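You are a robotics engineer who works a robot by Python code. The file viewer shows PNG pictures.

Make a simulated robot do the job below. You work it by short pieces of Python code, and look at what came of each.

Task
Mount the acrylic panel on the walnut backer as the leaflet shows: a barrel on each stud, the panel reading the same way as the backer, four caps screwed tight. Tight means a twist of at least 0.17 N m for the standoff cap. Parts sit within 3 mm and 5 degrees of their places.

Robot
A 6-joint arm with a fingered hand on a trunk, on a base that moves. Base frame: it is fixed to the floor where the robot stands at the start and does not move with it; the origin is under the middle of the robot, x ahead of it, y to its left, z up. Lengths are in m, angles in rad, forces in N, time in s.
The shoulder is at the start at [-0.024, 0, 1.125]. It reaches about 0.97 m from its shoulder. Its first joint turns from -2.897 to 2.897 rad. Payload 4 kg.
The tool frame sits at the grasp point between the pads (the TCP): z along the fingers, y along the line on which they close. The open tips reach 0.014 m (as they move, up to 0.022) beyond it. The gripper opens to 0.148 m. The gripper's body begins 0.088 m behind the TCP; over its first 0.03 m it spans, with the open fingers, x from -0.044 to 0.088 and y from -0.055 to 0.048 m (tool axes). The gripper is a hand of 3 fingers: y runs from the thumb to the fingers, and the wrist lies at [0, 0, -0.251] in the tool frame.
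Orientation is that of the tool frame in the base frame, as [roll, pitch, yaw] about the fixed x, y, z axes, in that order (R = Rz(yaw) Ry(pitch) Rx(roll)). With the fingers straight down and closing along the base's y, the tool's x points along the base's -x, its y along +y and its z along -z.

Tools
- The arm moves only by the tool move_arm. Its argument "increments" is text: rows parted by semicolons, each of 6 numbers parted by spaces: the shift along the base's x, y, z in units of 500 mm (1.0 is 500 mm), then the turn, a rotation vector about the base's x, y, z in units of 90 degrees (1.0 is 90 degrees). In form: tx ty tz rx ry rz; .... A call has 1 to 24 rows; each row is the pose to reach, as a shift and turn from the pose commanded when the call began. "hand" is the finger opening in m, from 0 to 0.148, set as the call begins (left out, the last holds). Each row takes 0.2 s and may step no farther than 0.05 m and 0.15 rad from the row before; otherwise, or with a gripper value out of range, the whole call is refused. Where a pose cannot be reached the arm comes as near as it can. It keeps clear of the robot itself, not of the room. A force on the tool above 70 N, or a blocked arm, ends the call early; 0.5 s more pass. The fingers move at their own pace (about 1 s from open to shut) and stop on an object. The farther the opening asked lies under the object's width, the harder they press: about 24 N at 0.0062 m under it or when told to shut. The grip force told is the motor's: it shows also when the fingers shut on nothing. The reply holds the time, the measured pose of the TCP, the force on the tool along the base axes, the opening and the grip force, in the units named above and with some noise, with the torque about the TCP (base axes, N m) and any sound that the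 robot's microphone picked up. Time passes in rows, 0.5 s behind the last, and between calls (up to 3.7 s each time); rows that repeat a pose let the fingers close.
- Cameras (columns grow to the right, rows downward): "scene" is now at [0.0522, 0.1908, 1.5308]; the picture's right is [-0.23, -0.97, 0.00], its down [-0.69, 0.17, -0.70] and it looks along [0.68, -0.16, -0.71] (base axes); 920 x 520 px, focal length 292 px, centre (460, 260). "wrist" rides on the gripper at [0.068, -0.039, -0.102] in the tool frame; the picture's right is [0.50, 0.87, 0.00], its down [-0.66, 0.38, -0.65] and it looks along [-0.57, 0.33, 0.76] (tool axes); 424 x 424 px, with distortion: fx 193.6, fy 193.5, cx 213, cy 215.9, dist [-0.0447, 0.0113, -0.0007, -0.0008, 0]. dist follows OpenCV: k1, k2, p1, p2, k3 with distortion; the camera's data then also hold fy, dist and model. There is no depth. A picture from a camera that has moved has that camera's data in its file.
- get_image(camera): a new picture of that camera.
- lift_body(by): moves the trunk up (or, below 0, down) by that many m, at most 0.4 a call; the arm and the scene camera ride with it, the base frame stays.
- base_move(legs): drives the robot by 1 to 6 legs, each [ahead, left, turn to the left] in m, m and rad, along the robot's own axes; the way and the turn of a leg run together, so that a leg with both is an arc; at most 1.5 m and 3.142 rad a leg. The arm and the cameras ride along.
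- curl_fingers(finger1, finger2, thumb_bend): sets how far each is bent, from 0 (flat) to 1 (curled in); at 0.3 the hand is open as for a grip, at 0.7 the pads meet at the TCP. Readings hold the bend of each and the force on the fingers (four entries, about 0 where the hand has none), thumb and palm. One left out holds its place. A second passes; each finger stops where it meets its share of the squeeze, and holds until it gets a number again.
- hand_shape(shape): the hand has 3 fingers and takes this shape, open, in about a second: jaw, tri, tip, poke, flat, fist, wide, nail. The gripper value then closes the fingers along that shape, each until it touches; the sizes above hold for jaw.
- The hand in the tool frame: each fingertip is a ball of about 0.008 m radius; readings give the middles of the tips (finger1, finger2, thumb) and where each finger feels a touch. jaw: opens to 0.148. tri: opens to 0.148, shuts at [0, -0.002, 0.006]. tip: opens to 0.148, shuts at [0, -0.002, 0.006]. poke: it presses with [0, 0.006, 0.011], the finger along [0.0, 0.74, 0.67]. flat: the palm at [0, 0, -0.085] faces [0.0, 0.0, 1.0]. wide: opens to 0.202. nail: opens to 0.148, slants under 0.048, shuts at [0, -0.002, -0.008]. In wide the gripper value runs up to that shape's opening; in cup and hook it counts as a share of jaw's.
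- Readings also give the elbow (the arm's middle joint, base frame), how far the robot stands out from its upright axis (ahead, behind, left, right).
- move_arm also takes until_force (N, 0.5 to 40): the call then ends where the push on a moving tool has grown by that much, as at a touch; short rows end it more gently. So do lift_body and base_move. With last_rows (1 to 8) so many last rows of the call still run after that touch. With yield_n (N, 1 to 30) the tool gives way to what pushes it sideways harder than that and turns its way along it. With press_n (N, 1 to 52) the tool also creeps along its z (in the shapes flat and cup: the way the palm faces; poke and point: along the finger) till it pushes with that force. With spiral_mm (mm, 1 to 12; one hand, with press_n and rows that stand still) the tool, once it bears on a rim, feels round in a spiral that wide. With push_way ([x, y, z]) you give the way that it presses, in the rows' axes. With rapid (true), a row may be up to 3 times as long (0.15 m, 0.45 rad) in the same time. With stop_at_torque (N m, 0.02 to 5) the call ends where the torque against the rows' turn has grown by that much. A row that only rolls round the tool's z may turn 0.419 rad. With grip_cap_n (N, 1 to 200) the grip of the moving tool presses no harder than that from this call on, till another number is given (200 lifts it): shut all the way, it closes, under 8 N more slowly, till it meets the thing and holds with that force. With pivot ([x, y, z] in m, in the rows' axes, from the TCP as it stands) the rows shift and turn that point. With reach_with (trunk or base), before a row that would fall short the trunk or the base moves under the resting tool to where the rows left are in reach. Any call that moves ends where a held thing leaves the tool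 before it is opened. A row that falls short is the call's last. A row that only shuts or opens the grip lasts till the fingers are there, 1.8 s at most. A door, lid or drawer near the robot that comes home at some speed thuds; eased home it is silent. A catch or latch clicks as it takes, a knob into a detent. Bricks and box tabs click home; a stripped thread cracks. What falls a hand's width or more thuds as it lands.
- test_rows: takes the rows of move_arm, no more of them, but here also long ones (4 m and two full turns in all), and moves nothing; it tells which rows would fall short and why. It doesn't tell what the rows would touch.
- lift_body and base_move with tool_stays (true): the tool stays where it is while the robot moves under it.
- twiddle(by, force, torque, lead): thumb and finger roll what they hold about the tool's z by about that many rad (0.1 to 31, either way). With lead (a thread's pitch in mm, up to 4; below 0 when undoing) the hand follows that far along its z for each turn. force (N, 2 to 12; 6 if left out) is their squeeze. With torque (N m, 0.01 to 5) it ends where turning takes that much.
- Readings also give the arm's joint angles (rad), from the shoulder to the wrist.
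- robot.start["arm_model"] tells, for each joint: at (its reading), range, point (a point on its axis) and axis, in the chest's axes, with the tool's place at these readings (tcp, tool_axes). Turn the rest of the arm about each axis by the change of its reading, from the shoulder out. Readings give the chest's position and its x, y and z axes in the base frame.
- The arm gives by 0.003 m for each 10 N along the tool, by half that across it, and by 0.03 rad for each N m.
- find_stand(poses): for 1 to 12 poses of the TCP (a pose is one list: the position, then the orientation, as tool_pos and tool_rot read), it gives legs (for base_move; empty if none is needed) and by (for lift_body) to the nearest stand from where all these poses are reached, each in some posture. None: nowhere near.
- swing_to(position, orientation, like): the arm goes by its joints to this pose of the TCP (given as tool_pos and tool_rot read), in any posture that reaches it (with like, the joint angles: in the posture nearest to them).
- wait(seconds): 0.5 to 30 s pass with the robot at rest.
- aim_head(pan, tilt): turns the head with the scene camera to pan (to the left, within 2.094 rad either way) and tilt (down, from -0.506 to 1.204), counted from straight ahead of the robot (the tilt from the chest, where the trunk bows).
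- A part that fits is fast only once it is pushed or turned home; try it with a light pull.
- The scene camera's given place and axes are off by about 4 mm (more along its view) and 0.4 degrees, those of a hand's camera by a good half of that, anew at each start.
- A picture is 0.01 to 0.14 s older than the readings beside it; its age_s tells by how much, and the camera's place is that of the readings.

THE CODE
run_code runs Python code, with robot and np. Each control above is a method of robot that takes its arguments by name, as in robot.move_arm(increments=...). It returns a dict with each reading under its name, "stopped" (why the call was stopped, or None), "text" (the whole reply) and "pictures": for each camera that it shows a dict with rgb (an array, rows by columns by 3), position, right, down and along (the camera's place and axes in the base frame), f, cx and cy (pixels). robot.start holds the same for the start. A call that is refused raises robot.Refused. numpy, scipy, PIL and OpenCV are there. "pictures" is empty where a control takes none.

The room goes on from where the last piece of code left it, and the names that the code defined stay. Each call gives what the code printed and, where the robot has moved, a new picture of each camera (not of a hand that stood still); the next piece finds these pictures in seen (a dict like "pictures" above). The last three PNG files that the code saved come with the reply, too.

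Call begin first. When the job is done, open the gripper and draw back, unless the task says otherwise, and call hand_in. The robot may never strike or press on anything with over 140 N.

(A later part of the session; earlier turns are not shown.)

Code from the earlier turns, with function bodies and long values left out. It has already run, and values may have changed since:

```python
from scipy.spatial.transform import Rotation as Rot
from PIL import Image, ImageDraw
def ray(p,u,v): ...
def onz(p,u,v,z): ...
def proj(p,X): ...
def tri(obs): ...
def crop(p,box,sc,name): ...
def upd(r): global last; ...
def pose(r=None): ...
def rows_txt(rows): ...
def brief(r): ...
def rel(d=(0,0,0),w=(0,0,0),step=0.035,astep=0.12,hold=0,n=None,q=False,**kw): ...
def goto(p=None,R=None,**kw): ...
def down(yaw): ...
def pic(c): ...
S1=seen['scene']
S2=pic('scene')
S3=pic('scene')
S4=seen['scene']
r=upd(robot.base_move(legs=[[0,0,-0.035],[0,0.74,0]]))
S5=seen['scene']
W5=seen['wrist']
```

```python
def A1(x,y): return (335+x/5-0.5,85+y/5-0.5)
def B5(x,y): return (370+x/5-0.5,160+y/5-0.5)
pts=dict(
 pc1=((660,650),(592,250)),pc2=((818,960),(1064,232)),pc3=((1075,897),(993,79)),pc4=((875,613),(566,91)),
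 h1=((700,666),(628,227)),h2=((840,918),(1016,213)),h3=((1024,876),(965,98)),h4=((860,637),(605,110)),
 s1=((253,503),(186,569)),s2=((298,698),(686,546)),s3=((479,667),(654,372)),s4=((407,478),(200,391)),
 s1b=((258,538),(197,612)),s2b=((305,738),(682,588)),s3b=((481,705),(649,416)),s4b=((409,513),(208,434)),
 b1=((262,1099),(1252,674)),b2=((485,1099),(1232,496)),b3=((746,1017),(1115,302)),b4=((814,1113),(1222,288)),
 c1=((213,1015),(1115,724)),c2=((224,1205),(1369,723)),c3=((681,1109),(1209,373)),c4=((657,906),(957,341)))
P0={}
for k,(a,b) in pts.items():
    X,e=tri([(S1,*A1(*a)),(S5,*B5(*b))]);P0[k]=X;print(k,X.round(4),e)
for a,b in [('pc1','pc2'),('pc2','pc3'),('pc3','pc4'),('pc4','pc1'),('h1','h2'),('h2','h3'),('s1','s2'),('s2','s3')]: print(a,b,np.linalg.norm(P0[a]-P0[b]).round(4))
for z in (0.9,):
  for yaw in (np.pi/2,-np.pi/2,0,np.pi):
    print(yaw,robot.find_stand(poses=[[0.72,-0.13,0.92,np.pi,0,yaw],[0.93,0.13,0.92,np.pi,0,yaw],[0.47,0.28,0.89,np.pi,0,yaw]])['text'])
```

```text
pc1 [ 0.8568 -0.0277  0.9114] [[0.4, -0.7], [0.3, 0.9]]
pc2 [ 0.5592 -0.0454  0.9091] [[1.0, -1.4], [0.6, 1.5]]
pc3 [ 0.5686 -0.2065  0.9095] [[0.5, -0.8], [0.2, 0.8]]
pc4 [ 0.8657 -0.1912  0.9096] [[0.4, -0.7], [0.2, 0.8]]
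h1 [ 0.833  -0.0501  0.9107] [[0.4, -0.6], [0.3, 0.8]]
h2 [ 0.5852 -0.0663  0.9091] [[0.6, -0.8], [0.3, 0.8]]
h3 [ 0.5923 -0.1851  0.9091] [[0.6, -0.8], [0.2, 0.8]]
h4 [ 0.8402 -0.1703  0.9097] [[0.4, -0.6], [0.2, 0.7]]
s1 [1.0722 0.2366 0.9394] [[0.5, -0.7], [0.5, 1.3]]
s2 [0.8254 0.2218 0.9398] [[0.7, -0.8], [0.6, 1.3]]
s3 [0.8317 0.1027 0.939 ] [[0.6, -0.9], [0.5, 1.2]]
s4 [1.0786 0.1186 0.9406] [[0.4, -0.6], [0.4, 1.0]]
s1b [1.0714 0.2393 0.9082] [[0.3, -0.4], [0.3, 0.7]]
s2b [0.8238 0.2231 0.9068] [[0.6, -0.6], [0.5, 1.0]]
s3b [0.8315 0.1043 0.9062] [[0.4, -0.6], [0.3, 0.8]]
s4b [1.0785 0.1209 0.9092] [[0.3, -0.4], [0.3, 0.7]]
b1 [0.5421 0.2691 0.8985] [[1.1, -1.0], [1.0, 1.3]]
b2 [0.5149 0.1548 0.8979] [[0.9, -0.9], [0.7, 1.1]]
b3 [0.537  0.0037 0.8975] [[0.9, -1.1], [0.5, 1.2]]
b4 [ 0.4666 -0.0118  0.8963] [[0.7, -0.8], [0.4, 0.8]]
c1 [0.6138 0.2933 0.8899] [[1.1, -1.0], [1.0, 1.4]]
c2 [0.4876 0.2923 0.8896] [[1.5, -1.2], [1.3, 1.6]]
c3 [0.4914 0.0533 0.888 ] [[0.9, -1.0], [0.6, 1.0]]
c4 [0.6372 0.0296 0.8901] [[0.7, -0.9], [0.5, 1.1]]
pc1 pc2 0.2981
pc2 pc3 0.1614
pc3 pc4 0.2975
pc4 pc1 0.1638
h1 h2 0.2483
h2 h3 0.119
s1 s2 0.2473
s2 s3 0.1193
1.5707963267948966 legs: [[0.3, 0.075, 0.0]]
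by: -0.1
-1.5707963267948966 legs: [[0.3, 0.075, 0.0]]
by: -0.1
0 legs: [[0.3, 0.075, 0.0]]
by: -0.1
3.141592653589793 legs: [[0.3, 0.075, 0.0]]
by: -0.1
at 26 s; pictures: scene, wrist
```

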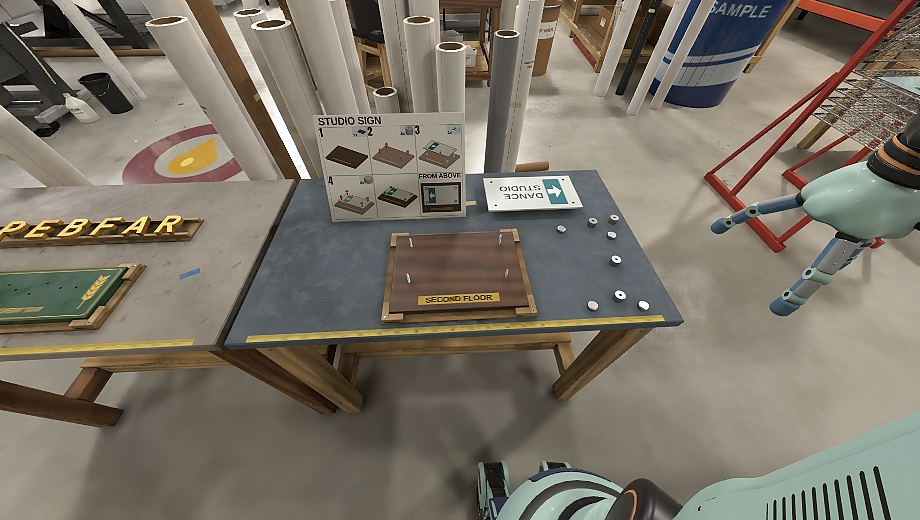

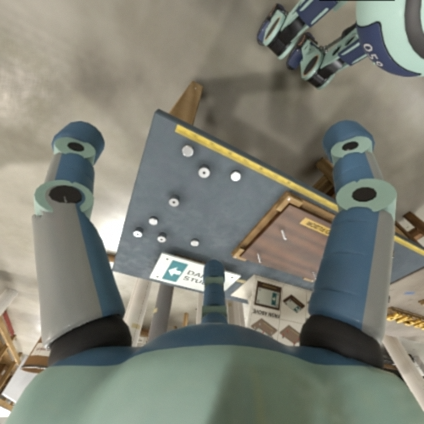

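```python
upd(robot.aim_head(pan=-0.9,tilt=0.7))
ims=[]
def shot():
    p=pic('scene'); c=proj(p,pose()[0]+[0,0,0.05])[0]
    im=Image.fromarray(p['rgb']).crop((int(c[0]-80),int(c[1]-80),int(c[0]+80),int(c[1]+80))).resize((480,480),Image.BICUBIC); ims.append(im)
for sh in ['wide','tip','nail']:
    r=upd(robot.hand_shape(shape=sh)); print(sh,r['fingertips'],r['bend'],r['finger_gap']); shot()
r=upd(robot.hand_shape(shape='wide'))
for b in [0.2,0.1,0.0]:
    r=upd(robot.curl_fingers(finger1=b,finger2=b,thumb_bend=b)); print(b,r['fingertips'],r['bend'],r['finger_gap']); shot()
def sheet(ims,name,cols=3):
    w,h=ims[0].size; rows=(len(ims)+cols-1)//cols
    o=Image.new('RGB',(w*cols,h*rows))
    for i,im in enumerate(ims): o.paste(im,((i%cols)*w,(i//cols)*h))
    o.save(name)
sheet(ims,'a.png')
```

```text
wide [[0.095, 0.0554, -0.0112], [-0.0952, 0.0546, -0.0118], [-0.0003, -0.1088, -0.0142]] [0.05, 0.05, 0.0] 0.2019
tip [[0.072, 0.0407, 0.0054], [-0.0718, 0.0413, 0.0047], [0.0002, -0.0822, 0.0064]] [0.29, 0.29, 0.14] 0.1476
nail [[0.0714, 0.0408, 0.0063], [-0.0714, 0.0408, 0.0067], [0.0002, -0.0822, 0.0064]] [0.3, 0.3, 0.26] 0.1475
0.2 [[0.0808, 0.0473, -0.0001], [-0.0803, 0.0471, 0.0], [0.0002, -0.093, 0.0006]] [0.2, 0.2, 0.08] 0.1468
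0.1 [[0.0894, 0.0518, -0.0068], [-0.0898, 0.0515, -0.0065], [0.0001, -0.1034, -0.0066]] [0.11, 0.11, 0.14] 0.165
0.0 [[0.0974, 0.0573, -0.0141], [-0.1004, 0.0578, -0.0172], [0.0, -0.1112, -0.0132]] [0.0, 0.0, 0.01] 0.1797
at 34 s; pictures: scene, wrist, a.png
```

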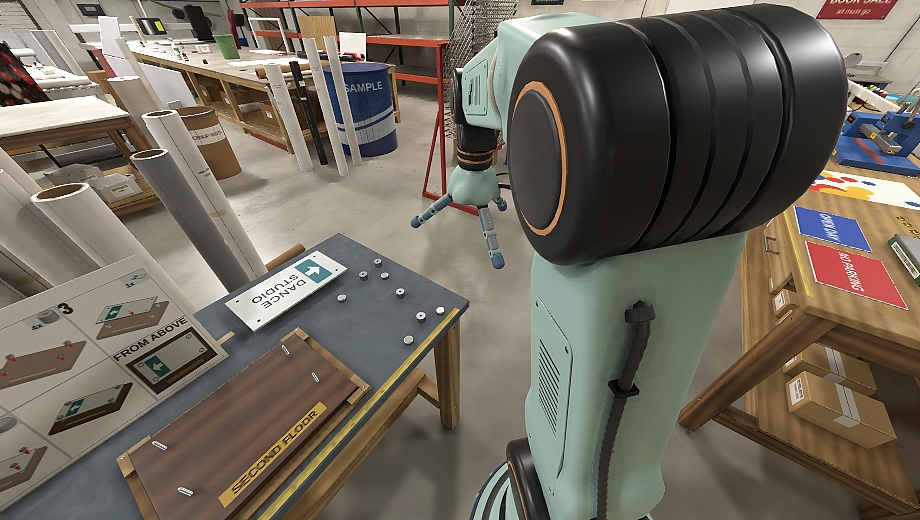

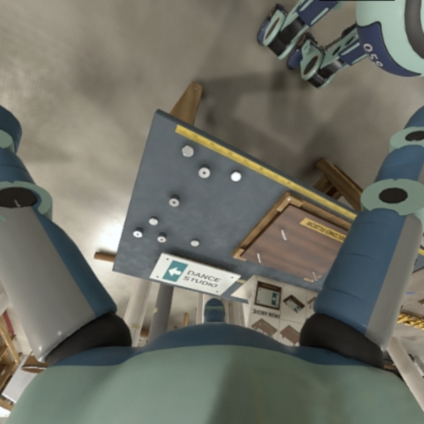

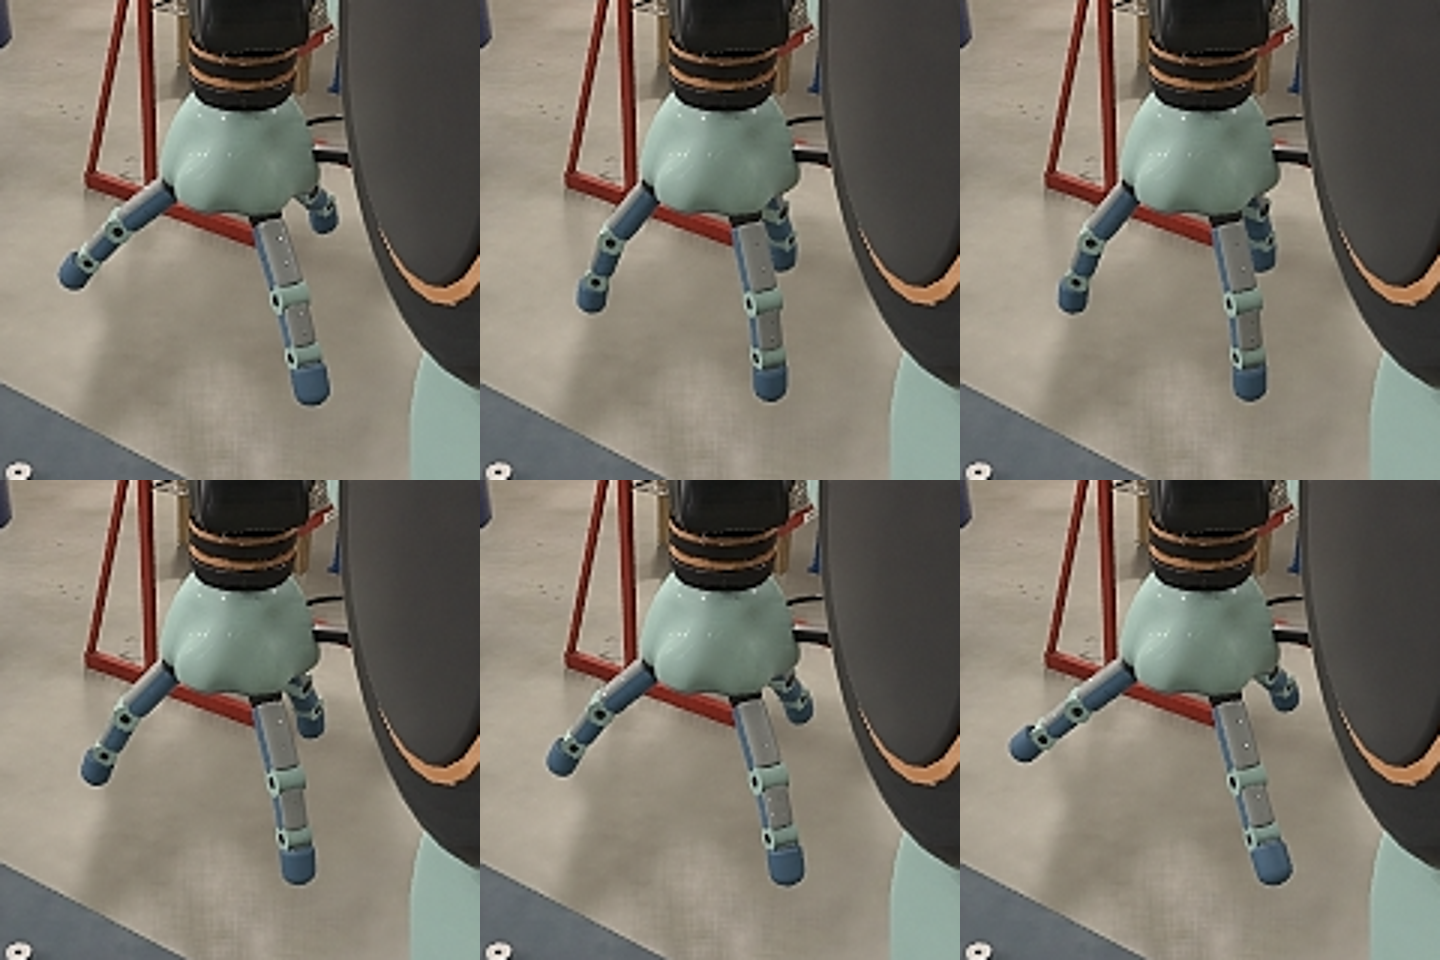

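```python
r=upd(robot.hand_shape(shape='tip'))
upd(robot.aim_head(pan=0.0,tilt=1.2))
print(tri([(S5,490,464),(W5,312,80)]), tri([(S5,553,463),(W5,268,42)]))
r=upd(robot.lift_body(by=-0.1)); print(r['text'])
```

```text
(array([0.83918163, 0.59034491, 0.35195899]), [[1.0, 2.8], [-0.9, 2.3]]) (array([0.61601957, 0.58928064, 0.30724045]), [[2.5, 4.6], [-1.0, 4.7]])
t: 38.5
tool_pos: [0.4822, 0.3964, 1.1018]
tool_rot: [-3.14, -0.003, 1.575]
wrist_force: [-1.0, 0.5, -0.2]
wrist_torque: [0.03, 0.0, -0.02]
finger_gap: 0.1475
gripper_force: 0.1
shape: tip
bend: [0.3, 0.29, 0.27]
finger forces: [0.1, 0.0, 0.0, 0.0, 0.1, 0.0]
fingertips: [[0.0715, 0.0414, 0.006], [-0.0727, 0.0407, 0.0057], [0.0006, -0.0829, 0.0052]]
joint angles: [0.744, -0.044, 0.0, 1.695, 0.129, 1.356, -2.334]
elbow: [0.7155, 0.652, 1.3882]
trunk travel left (down, up): [-0.175, 0.142]
robot x, y, heading: [0.7316, 0.6987, -1.567]
stands out: [0.384, 0.313, 0.335, 0.341]
chest position: [0.7299, 0.7675, 1.0311]
chest axes: [[0.0037, -0.9822, -0.1877], [1.0, 0.0037, 0.0], [0.0007, -0.1877, 0.9822]]
head pan, tilt: [-0.002, 1.201]
at 39 s; pictures: scene, wrist
```

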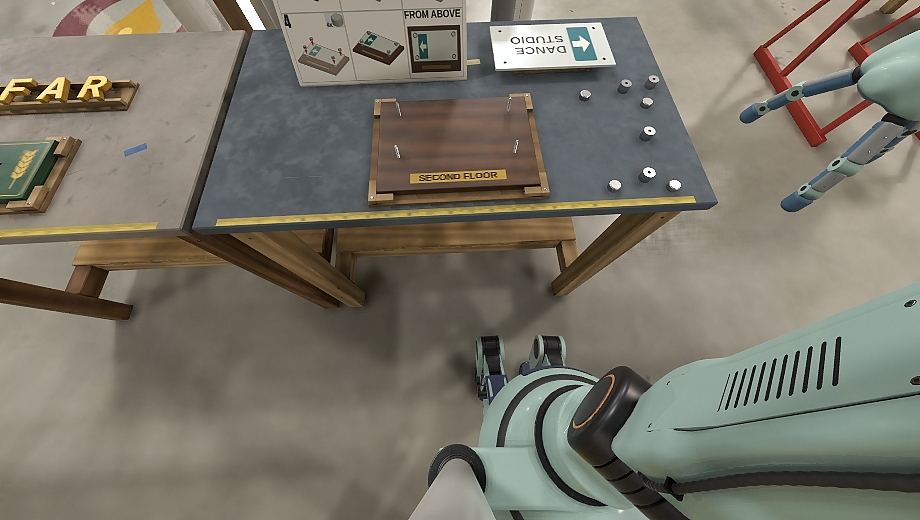

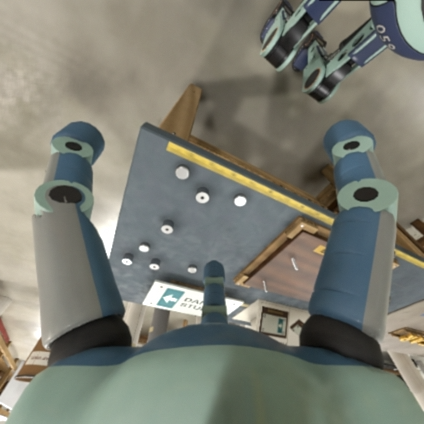

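```python
r=upd(robot.lift_body(by=0.1))
r=upd(robot.base_move(legs=[[0.16,0.02,0]],until_force=10)); print(r['text'])
```

```text
t: 44.5
tool_pos: [0.4994, 0.2354, 1.2011]
tool_rot: [-3.141, -0.004, 1.57]
wrist_force: [-0.6, -0.1, 0.3]
wrist_torque: [0.03, 0.02, 0.02]
finger_gap: 0.1475
gripper_force: 0.1
shape: tip
bend: [0.3, 0.29, 0.27]
finger forces: [0.0, 0.1, 0.0, 0.1, 0.0, 0.1]
fingertips: [[0.0715, 0.0414, 0.006], [-0.0727, 0.0407, 0.0057], [0.0006, -0.0829, 0.0052]]
joint angles: [0.731, -0.028, 0.0, 1.733, 0.089, 1.342, -2.318]
elbow: [0.7318, 0.4878, 1.4945]
trunk travel left (down, up): [-0.275, 0.042]
robot x, y, heading: [0.7518, 0.5386, -1.565]
stands out: [0.384, 0.278, 0.335, 0.341]
chest position: [0.7495, 0.5893, 1.1294]
chest axes: [[-0.0009, -0.9912, -0.1322], [1.0, -0.0009, 0.0], [-0.0001, -0.1322, 0.9912]]
head pan, tilt: [-0.002, 1.201]
at 45 s; pictures: scene, wrist
```

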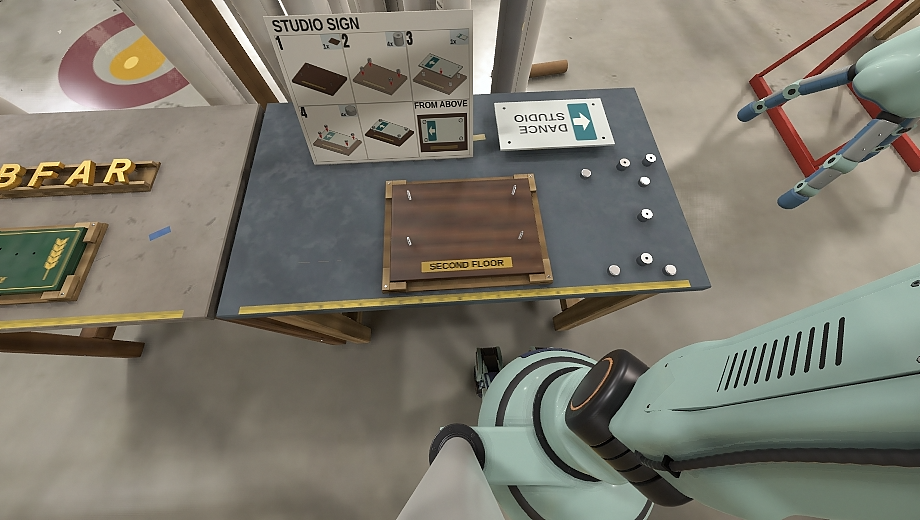

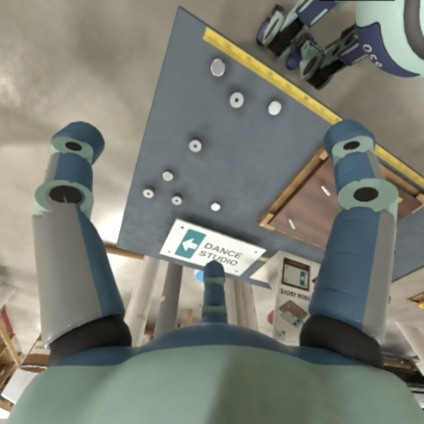

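```python
V=[]
def snap(tag=''):
    r=upd(robot.wait(seconds=0.5))
    g=robot.get_image(camera='wrist'); p=dict(g['pictures']['wrist'])
    p['tp']=np.array(r['tool_pos']);p['tr']=np.array(r['tool_rot']);p['tag']=tag;p['tips']=np.array(r['fingertips'])
    V.append(p); return p
goto([0.515,0.155,1.0],down(np.pi/2)); snap()
g=robot.get_image(camera='wrist'); print(g.keys(), g['text'])
goto([0.515,0.155,0.94],down(np.pi/2)); snap()
goto([0.515,0.155,0.94],down(0.5)); snap()
goto([0.515,0.155,0.94],down(-0.5)); snap()
goto([0.515,0.155,0.94],down(-1.57)); snap()
goto([0.515,0.155,0.94],down(-2.6)); snap()
for p in V:
    R=Rot.from_euler('xyz',p['tr']); print(R.inv().apply(p['position']-p['tp']).round(4),R.inv().apply(p['along']).round(4),R.inv().apply(p['right']).round(4))
sheet([Image.fromarray(p['rgb']).resize((636,636),Image.BICUBIC) for p in V],'a.png')
```

```text
{'t': 46.4, 'tool_pos': [0.5156, 0.1549, 1.002], 'tool_rot': [3.14, 0.0, 1.57], 'wrist_force': [0.1, 0.2, 0.7], 'wrist_torque': [-0.01, -0.02, -0.01], 'finger_gap': 0.1475, 'gripper_force': 0.0, 'stopped': None}
   ["joints allow a turn about the tool's z of: [5.061, -0.698]"]
dict_keys(['stopped', 'text', 'taken', 'pictures']) taken
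{'t': 47.7, 'tool_pos': [0.5151, 0.1547, 0.9403], 'tool_rot': [3.138, 0.0, 1.568], 'wrist_force': [0.1, -0.4, 0.0], 'wrist_torque': [0.01, -0.02, -0.01], 'finger_gap': 0.1475, 'gripper_force': 0.0, 'stopped': None}
   ["joints allow a turn about the tool's z of: [5.061, -0.698]"]
{'t': 50.4, 'tool_pos': [0.5153, 0.1558, 0.9372], 'tool_rot': [-3.137, -0.004, 0.499], 'wrist_force': [-0.6, -0.3, 0.2], 'wrist_torque': [-0.03, -0.01, -0.03], 'finger_gap': 0.1475, 'gripper_force': 0.0, 'stopped': None}
   ["joints allow a turn about the tool's z of: [4.014, -1.745]"]
{'t': 53.1, 'tool_pos': [0.5146, 0.1537, 0.9419], 'tool_rot': [3.138, 0.003, -0.505], 'wrist_force': [0.9, -0.2, 0.4], 'wrist_torque': [0.0, 0.02, 0.01], 'finger_gap': 0.1475, 'gripper_force': 0.0, 'stopped': None}
   ["joints allow a turn about the tool's z of: [3.142, -2.793]"]
{'t': 55.7, 'tool_pos': [0.5148, 0.156, 0.9399], 'tool_rot': [-3.139, -0.003, -1.566], 'wrist_force': [-0.5, -0.1, 0.1], 'wrist_torque': [0.0, 0.01, -0.02], 'finger_gap': 0.1475, 'gripper_force': 0.0, 'stopped': None}
   ["joints allow a turn about the tool's z of: [1.92, -3.84]"]
{'t': 58.3, 'tool_pos': [0.5151, 0.1541, 0.9388], 'tool_rot': [3.141, 0.006, -2.605], 'wrist_force': [0.9, -0.1, 0.7], 'wrist_torque': [-0.01, 0.0, -0.01], 'finger_gap': 0.1475, 'gripper_force': 0.1, 'stopped': None}
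   ["joints allow a turn about the tool's z of: [1.047, -4.887]"]
[ 0.068  -0.0383 -0.1012] [-0.5654  0.3275  0.7569] [ 0.5     0.866  -0.0014]
[ 0.0685 -0.0391 -0.1013] [-0.5653  0.3262  0.7577] [ 4.996e-01  8.663e-01 -1.000e-04]
[ 0.0674 -0.0395 -0.1022] [-0.5662  0.3289  0.7558] [ 0.5015  0.8652 -0.0009]
[ 0.0669 -0.0401 -0.1007] [-0.5675  0.3284  0.755 ] [0.5028 0.8644 0.0018]
[ 0.0698 -0.0397 -0.1011] [-0.5652  0.325   0.7583] [0.5001 0.866  0.0016]
[ 0.067  -0.0398 -0.0996] [-0.5674  0.3273  0.7556] [5.001e-01 8.660e-01 5.000e-04]
at 59 s; pictures: scene, wrist, a.png
```

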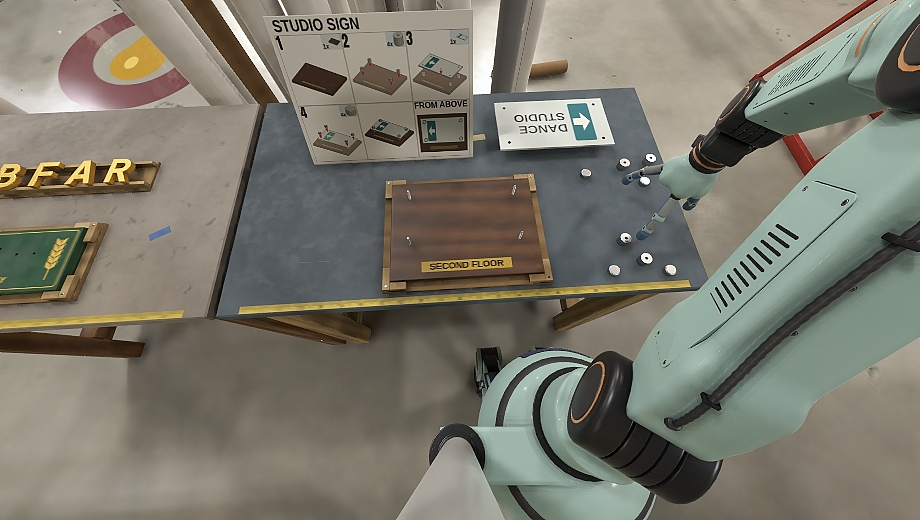

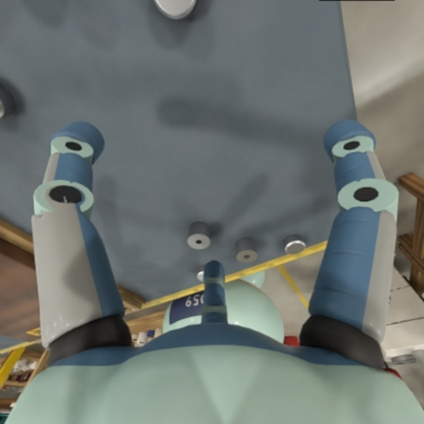

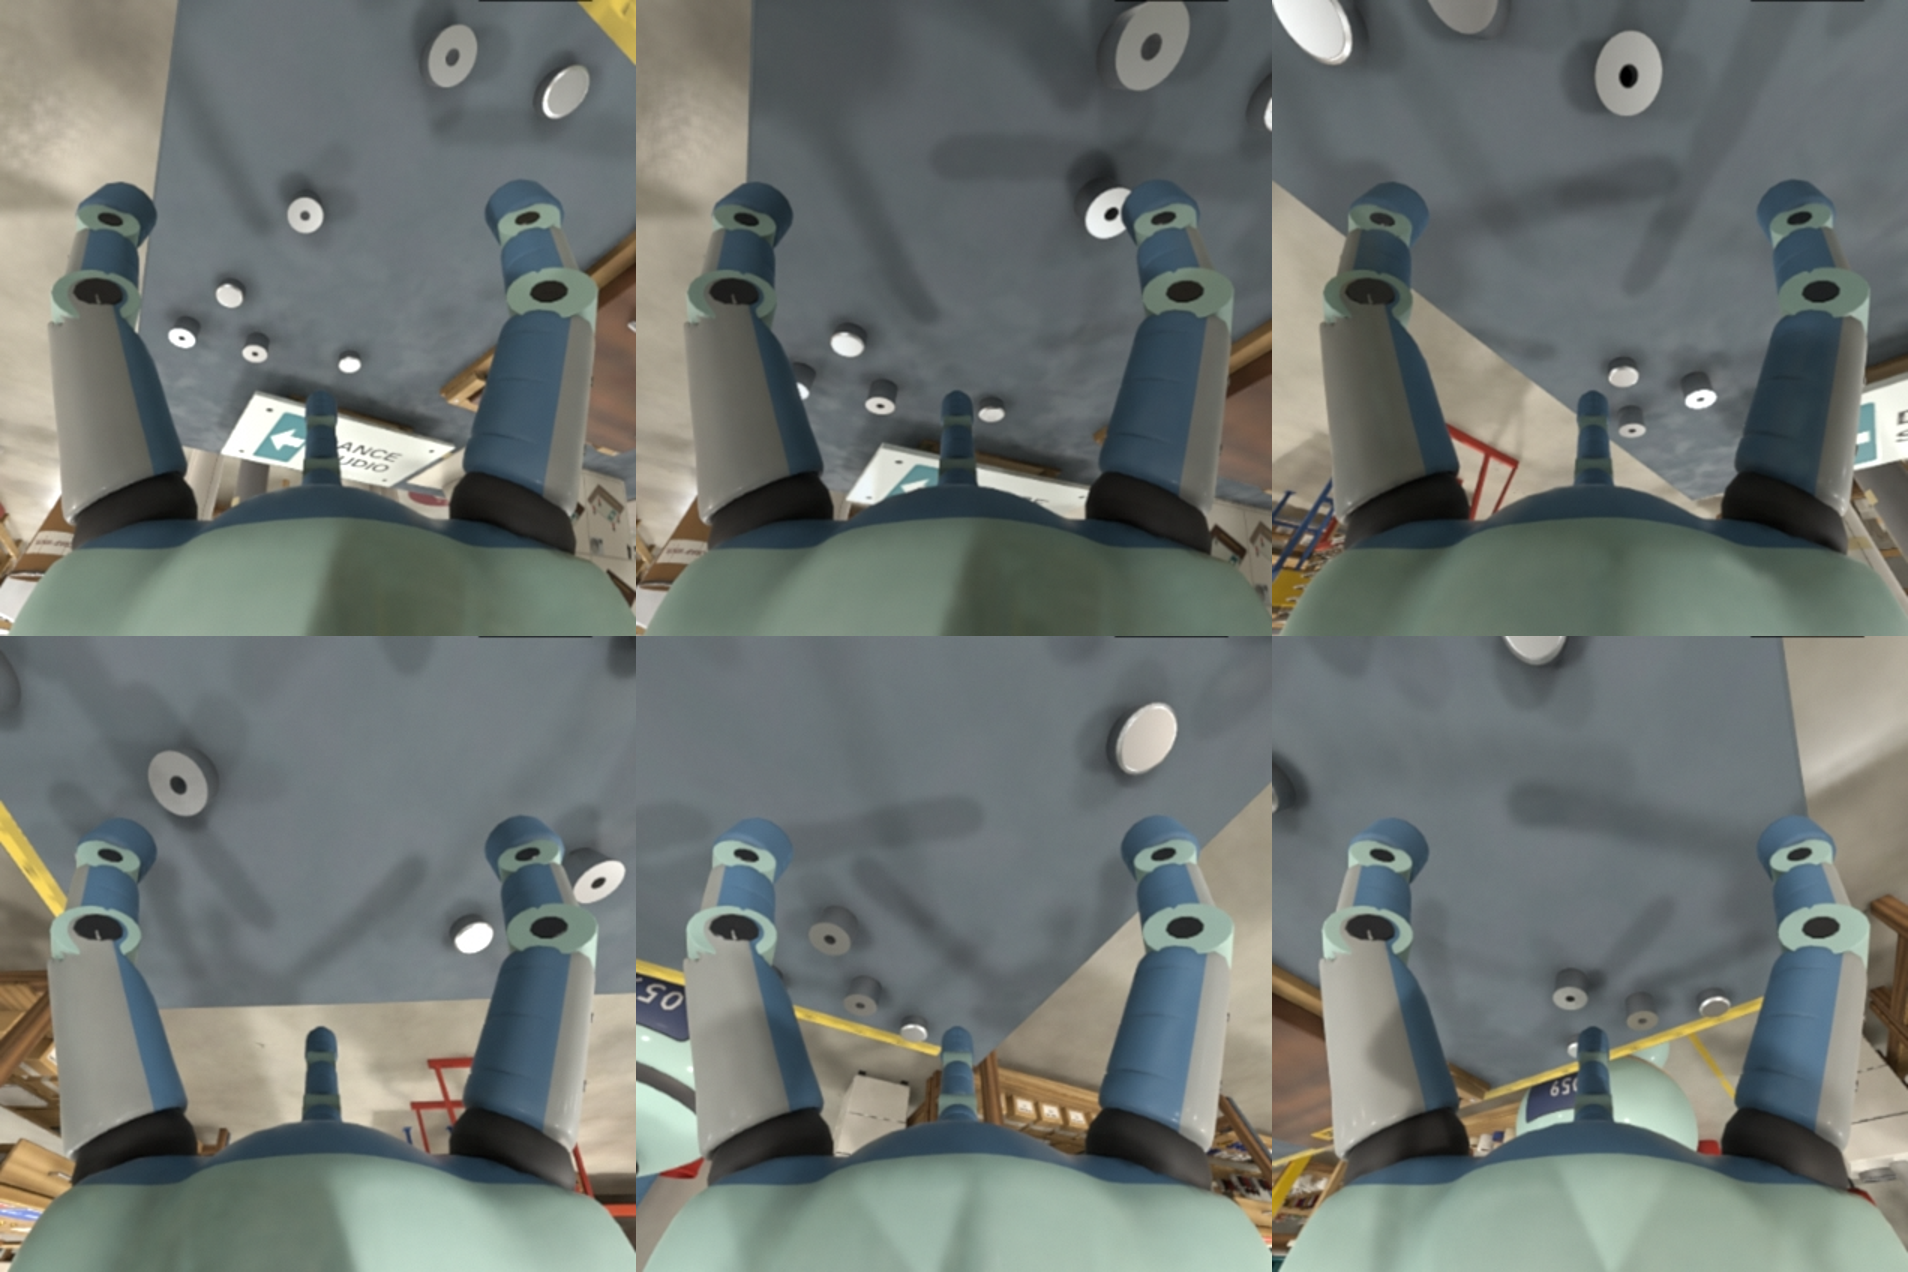

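```python
from scipy.optimize import least_squares, minimize
from scipy.ndimage import map_coordinates, gaussian_filter
def gray(p): return p['rgb'].astype(float).mean(2)
def darkc(p,u,v,rad):
    g=gray(p)
    for it in range(4):
        yy,xx=np.mgrid[int(v-rad-1):int(v+rad+2),int(u-rad-1):int(u+rad+2)]
        yy=yy.clip(0,423);xx=xx.clip(0,423)
        m=(xx-u)**2+(yy-v)**2<=rad**2
        val=g[yy,xx]; bg=np.percentile(val[m],75); lo=val[m].min()
        w=np.clip((bg-val)/(bg-lo)*1.6-0.2,0,1)*m
        u=(w*xx).sum()/w.sum();v=(w*yy).sum()/w.sum()
    return u,v
def SH(i,x,y): return ((x-(i%3)*636+0.5)/1.5-0.5,(y-(i//3)*636+0.5)/1.5-0.5)
obs={'b1':[(0,452,57,9),(1,1151,46,13),(4,861,1002,4),(5,1641,1020,3.5)],
 'b2':[(1,1111,214,7),(2,1628,75,12),(3,178,785,9),(4,829,939,6),(5,1570,998,4)],
 'b3':[(0,255,353,3.5),(1,880,404,3.5),(2,1700,398,3.5),(3,598,883,6)],
 'b4':[(0,182,338,3),(2,1632,430,3)]}
OB={k:[(i,*darkc(V[i],*SH(i,x,y),r)) for i,x,y,r in o] for k,o in obs.items()}
for k,o in OB.items():
    X,e=tri([(V[i],u,v) for i,u,v in o]);print(k,X.round(4),e)
print('old b2',onz(V[0],*darkc(V[0],*SH(0,305,215),6),0.897))
```

```text
b1 [0.5334 0.2675 0.8977] [[-0.0, -0.8], [-0.7, 1.7], [-0.4, -0.5], [0.6, 0.3]]
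b2 [0.5683 0.2171 0.8986] [[-1.1, 0.7], [0.5, -1.3], [1.0, -1.6], [0.2, 0.5], [1.0, 0.5]]
b3 [0.5276 0.0031 0.8993] [[-0.2, -0.3], [0.1, 0.3], [0.2, -0.1], [0.1, 0.1]]
b4 [ 0.4574 -0.0114  0.9001] [[-0.1, -0.2], [0.1, 0.1]]
old b2 [0.506248   0.15211682 0.897     ]
at 59 s; pictures: none, as the robot has not moved
```

```python
CP,CR=pose()
def sync(n=1):
    global CP,CR
    ps=[];Rs=[]
    for i in range(n):
        r=upd(robot.wait(seconds=0.5)); a,b=pose(r); ps.append(a);Rs.append(b.as_quat())
    CP=np.mean(ps,0);CR=Rot.from_quat(Rs).mean(); return np.array(ps)
print(sync(5))
def mv(p=None,R=None,d=None,**kw):
    global CP,CR
    dd=np.array(d,float) if d is not None else (np.zeros(3) if p is None else np.array(p,float)-CP)
    w=np.zeros(3) if R is None else (R*CR.inv()).as_rotvec()
    kw.setdefault('q',True)
    r=rel(dd,w,**kw)
    if r['stopped'] or 'press_n' in kw or 'yield_n' in kw or 'short' in r['text']:
        CP,CR=pose(r)
        if 'short' in r['text']: print(r['text'])
    else:
        CP=CP+dd;CR=Rot.from_rotvec(w)*CR
    return r
def snap(tag=''):
    r=upd(robot.wait(seconds=0.5))
    g=robot.get_image(camera='wrist'); p=dict(g['pictures']['wrist'])
    p['tp']=np.array(r['tool_pos']);p['tr']=np.array(r['tool_rot']);p['tag']=tag;p['tips']=np.array(r['fingertips']);p['CP']=CP.copy();p['CR']=CR
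    R=Rot.from_euler('xyz',p['tr'])
    ct=p['position']-CR.apply([0.068,-0.0393,-0.1012])
    V.append(p); print(len(V)-1,'read-cmd',((p['tp']-CP)*1000).round(1),((R*CR.inv()).as_rotvec()*1000).round(1),'cam-cmd',((ct-CP)*1000).round(1))
    return p
for pos,yaw in [([0.55,0.24,0.96],-2.6),([0.55,0.24,0.96],-1.57),([0.55,0.24,0.96],-0.5),([0.55,0.24,0.96],0.5),([0.55,0.24,0.96],1.57),([0.51,0.03,0.96],1.57),([0.51,0.03,0.96],0.3),([0.51,0.03,0.96],-1.0),([0.51,0.03,0.96],-2.3)]:
    mv(pos,down(yaw)); snap()
sheet([Image.fromarray(p['rgb']).resize((636,636),Image.BICUBIC) for p in V[6:]],'a.png')
```

```text
[[0.5151 0.154  0.9388]
 [0.5151 0.154  0.9388]
 [0.5151 0.154  0.9388]
 [0.5151 0.154  0.9388]
 [0.5151 0.154  0.9387]]
6 read-cmd [0.5 0.9 2.4] [-0.5 -0.3 -1. ] cam-cmd [ 0.3 -0.6  2.1]
7 read-cmd [-0.6  0.1  0.3] [ 0.   4.6 -4. ] cam-cmd [ 1.1 -0.1  0. ]
8 read-cmd [ 0.2 -0.4  0.7] [-6.3  2.3 -2. ] cam-cmd [ 1.1 -0.6  0. ]
9 read-cmd [0.1 1.6 0.2] [ 2.4 -1.  -5. ] cam-cmd [1.2 1.9 1.7]
10 read-cmd [0.5 1.6 0.2] [ 3.   0.4 -4. ] cam-cmd [0.  1.1 0.2]
11 read-cmd [ 0.7  1.2 -0.6] [ 3.   1.6 -4. ] cam-cmd [ 1.2  0.8 -0.5]
12 read-cmd [-0.2  1.7 -0.1] [ 1.5  0.5 -1. ] cam-cmd [0.1 1.2 0.8]
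13 read-cmd [0.6 0.9 1.1] [-1.7  0.8  1. ] cam-cmd [1.3 1.  2.2]
14 read-cmd [-0.7  0.3  0.2] [ 1.8  0.5 -5. ] cam-cmd [0.  0.6 0.7]
at 85 s; pictures: scene, wrist, a.png
```

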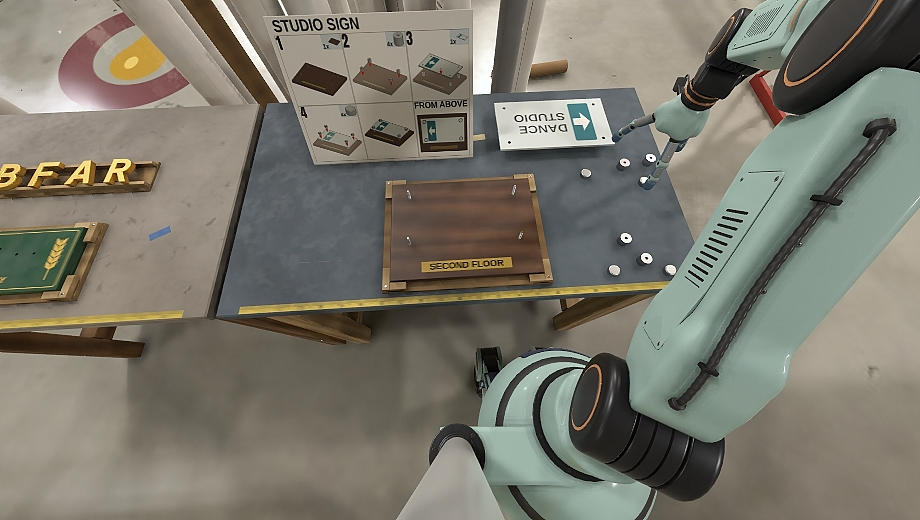

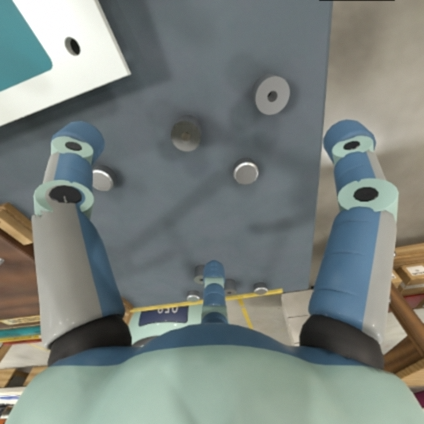

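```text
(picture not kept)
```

```python
def SH2(i,x,y): j=i-6; return ((x-(j%3)*636+0.5)/1.5-0.5,(y-(j//3)*636+0.5)/1.5-0.5)
obs2={'b1':[(6,364,267,6),(7,957,290,6),(8,1548,271,6),(9,269,859,7),(10,954,828,7)],
'b2':[(6,273,228,7),(7,946,197,7),(8,1632,217,7),(9,364,897,6),(10,963,924,6)],
'b3':[(9,416,1065,3),(10,826,1057,3),(11,1592,930,6),(12,373,1533,6),(13,991,1468,7)],
'b4':[(11,1483,901,6),(12,309,1603,4.5),(13,1052,1555,5.5),(14,1681,1416,8)]}
for k,o in obs2.items(): OB[k]=[x for x in OB[k] if x[0]<6]+[(i,*darkc(V[i],*SH2(i,x,y),r)) for i,x,y,r in o]
# nominal mount
def camR(p): return Rot.from_matrix(np.stack([p['right'],p['down'],p['along']],1))
MR0=Rot.from_quat([ (Rot.from_euler('xyz',p['tr']).inv()*camR(p)).as_quat() for p in V]).mean()
MT0=np.mean([Rot.from_euler('xyz',p['tr']).inv().apply(p['position']-p['tp']) for p in V],0)
print(MT0,MR0.as_matrix().round(4))
def toolpose(p,src):
    if src=='read': return p['tp'],Rot.from_euler('xyz',p['tr'])
    if src=='cam':
        R=camR(p)*MR0.inv(); return p['position']-R.apply(MT0),R
    if src=='cmd': return p['CP'],p['CR']
    if src=='avg':
        a,A=toolpose(p,'read');b,B=toolpose(p,'cam'); return (a+b)/2,Rot.from_quat([A.as_quat(),B.as_quat()]).mean()
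def mkcam(p,t,R,m):
    q=dict(p); Rc=(R*Rot.from_rotvec(m[3:6])*MR0).as_matrix()
    q['position']=t+R.apply(MT0+m[:3]);q['right'],q['down'],q['along']=Rc.T; return q
def bundle(OB,src,minv=0):
    keys=list(OB); X0=np.concatenate([tri([(V[i],u,v) for i,u,v in OB[k]])[0] for k in keys])
    def f(x):
        m=x[:6]; res=[]
        for j,k in enumerate(keys):
            for i,u,v in OB[k]:
                if i<minv: continue
                res+=list(proj(mkcam(V[i],*toolpose(V[i],src),m),x[6+3*j:9+3*j])[0]-[u,v])
        return np.array(res+list(m[:3]/0.003*0.5)+list(m[3:]/0.005*0.5))
    o=least_squares(f,np.r_[np.zeros(6),X0],x_scale=0.001)
    print(src,'rms',np.sqrt(np.mean(o.fun[:-6]**2)).round(3),'mount',(o.x[:6]*1000).round(2)); print(o.x[6:].reshape(-1,3).round(4))
    return o
for src in ['read','cam','avg','cmd']: o=bundle(OB,src,6)
for src in ['read','cam','avg']: o=bundle(OB,src,0)
```

```text
[ 0.0680824  -0.03961512 -0.10129829] [[ 0.5007 -0.6544 -0.5666]
 [ 0.8656  0.3792  0.3269]
 [ 0.001  -0.6541  0.7564]]
read rms 0.636 mount [-0.21 -0.88 -0.91 -4.98  5.61  2.76]
[[ 0.5329  0.2684  0.898 ]
 [ 0.5688  0.2175  0.8981]
 [ 0.5269  0.0012  0.8964]
 [ 0.4555 -0.0139  0.897 ]]
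cam rms 0.575 mount [ 0.48 -0.23 -0.55 -2.82  0.98  2.32]
[[ 0.533   0.2679  0.8972]
 [ 0.5692  0.217   0.8975]
 [ 0.5273  0.0011  0.898 ]
 [ 0.4565 -0.0138  0.899 ]]
avg rms 0.576 mount [ 0.13 -0.54 -0.68 -3.94  3.18  2.58]
[[ 0.533   0.2682  0.8976]
 [ 0.569   0.2173  0.8978]
 [ 0.5271  0.0012  0.8972]
 [ 0.456  -0.0139  0.898 ]]
cmd rms 0.482 mount [ 0.31 -0.07  0.   -4.63  4.56  6.47]
[[ 5.329e-01  2.672e-01  8.972e-01]
 [ 5.686e-01  2.167e-01  8.971e-01]
 [ 5.270e-01 -3.000e-04  8.965e-01]
 [ 4.561e-01 -1.470e-02  8.974e-01]]
read rms 0.663 mount [ 0.13 -0.55 -1.21 -4.57  2.06  2.37]
[[ 0.5329  0.2679  0.8992]
 [ 0.5687  0.2175  0.8994]
 [ 0.5273  0.001   0.8989]
 [ 0.4558 -0.0139  0.8984]]
cam rms 0.657 mount [ 0.89  0.07 -0.92 -1.9  -2.33  3.76]
[[ 0.5335  0.268   0.8988]
 [ 0.5688  0.2171  0.8991]
 [ 0.5271  0.0014  0.8993]
 [ 0.4565 -0.0136  0.8999]]
avg rms 0.533 mount [ 0.5  -0.24 -0.65 -3.25 -0.15  3.06]
[[ 0.5332  0.2679  0.8986]
 [ 0.5688  0.2173  0.8988]
 [ 0.5272  0.0012  0.8987]
 [ 0.4562 -0.0137  0.8988]]
at 85 s; pictures: none, as the robot has not moved
```

```python
o=bundle(OB,'cmd',6); MM=o.x[:6].copy(); BP=dict(zip(OB,o.x[6:].reshape(-1,3)))
def cam(p): return mkcam(p,p['CP'],p['CR'],MM)
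mv(d=[0,0,0.03])
n0=len(V)
ST={k:P0[k]+[-0.006,0,0] for k in ['s1','s2','s3','s4']}
seq=[('s3',[-2.3,-0.6,1.2]),('s4',[1.57,-0.2,-2.0]),('s1',[-2.0,-0.2,1.57]),('s2',[1.57,-0.2,-2.0])]
for k,ys in seq:
    for y in ys:
        mv([ST[k][0],ST[k][1],0.975],down(y)); snap(k)
ims=[]
for p in V[n0:]:
    c=proj(cam(p),ST[p['tag']]-[0,0,0.012])[0].round().astype(int)
    p['box']=(c[0]-40,c[1]-40,c[0]+40,c[1]+40)
    ims.append(Image.fromarray(p['rgb']).crop(p['box']).resize((480,480),Image.BICUBIC))
sheet(ims,'a.png',3)
```

```text
cmd rms 0.482 mount [ 0.31 -0.07  0.   -4.63  4.56  6.47]
[[ 5.329e-01  2.672e-01  8.972e-01]
 [ 5.686e-01  2.167e-01  8.971e-01]
 [ 5.270e-01 -3.000e-04  8.965e-01]
 [ 4.561e-01 -1.470e-02  8.974e-01]]
15 read-cmd [2.6 5.9 2.1] [ 1.8 -2.4 -3. ] cam-cmd [1.3 5.9 2.3]
16 read-cmd [0.5 1.5 0. ] [-0.1 -4.8 -5. ] cam-cmd [-0.9  1.2  0.9]
17 read-cmd [-0.8  0.8 -0.5] [ 4.5  3.2 -2. ] cam-cmd [ 0.1 -0.1  0.1]
18 read-cmd [0.6 0.8 3.9] [ 7.  -0.6 -7. ] cam-cmd [-0.3  1.1  5. ]
19 read-cmd [ 0.5 -0.9  0.2] [-0.8 -1.9 -0. ] cam-cmd [-0.7 -1.4  0.8]
20 read-cmd [ 0.4 -0.6  0.4] [-0.2 -0.5 -3. ] cam-cmd [-1.4 -0.5  1.1]
21 read-cmd [ 0.7 -1.6  0.1] [-0.2 -0.5 -3. ] cam-cmd [ 1.3 -0.5  0. ]
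22 read-cmd [0.6 0.5 0.2] [-3.1 -2.4 -4. ] cam-cmd [-0.4  1.3  0.7]
23 read-cmd [-0.2  0.3  0.8] [ 2.  -1.6 -2. ] cam-cmd [0.7 1.  0.9]
24 read-cmd [-0.1  2.5  1.3] [ 2.  -1.6 -2. ] cam-cmd [0.  2.8 1.1]
25 read-cmd [-0.6  0.3  0.9] [ 0.6 -0.1 -2. ] cam-cmd [ 0.8  0.1 -0.2]
26 read-cmd [-0.2  0.9  0.5] [2.2 7.3 1. ] cam-cmd [1.3 0.7 1.5]
at 126 s; pictures: scene, wrist, a.png
```

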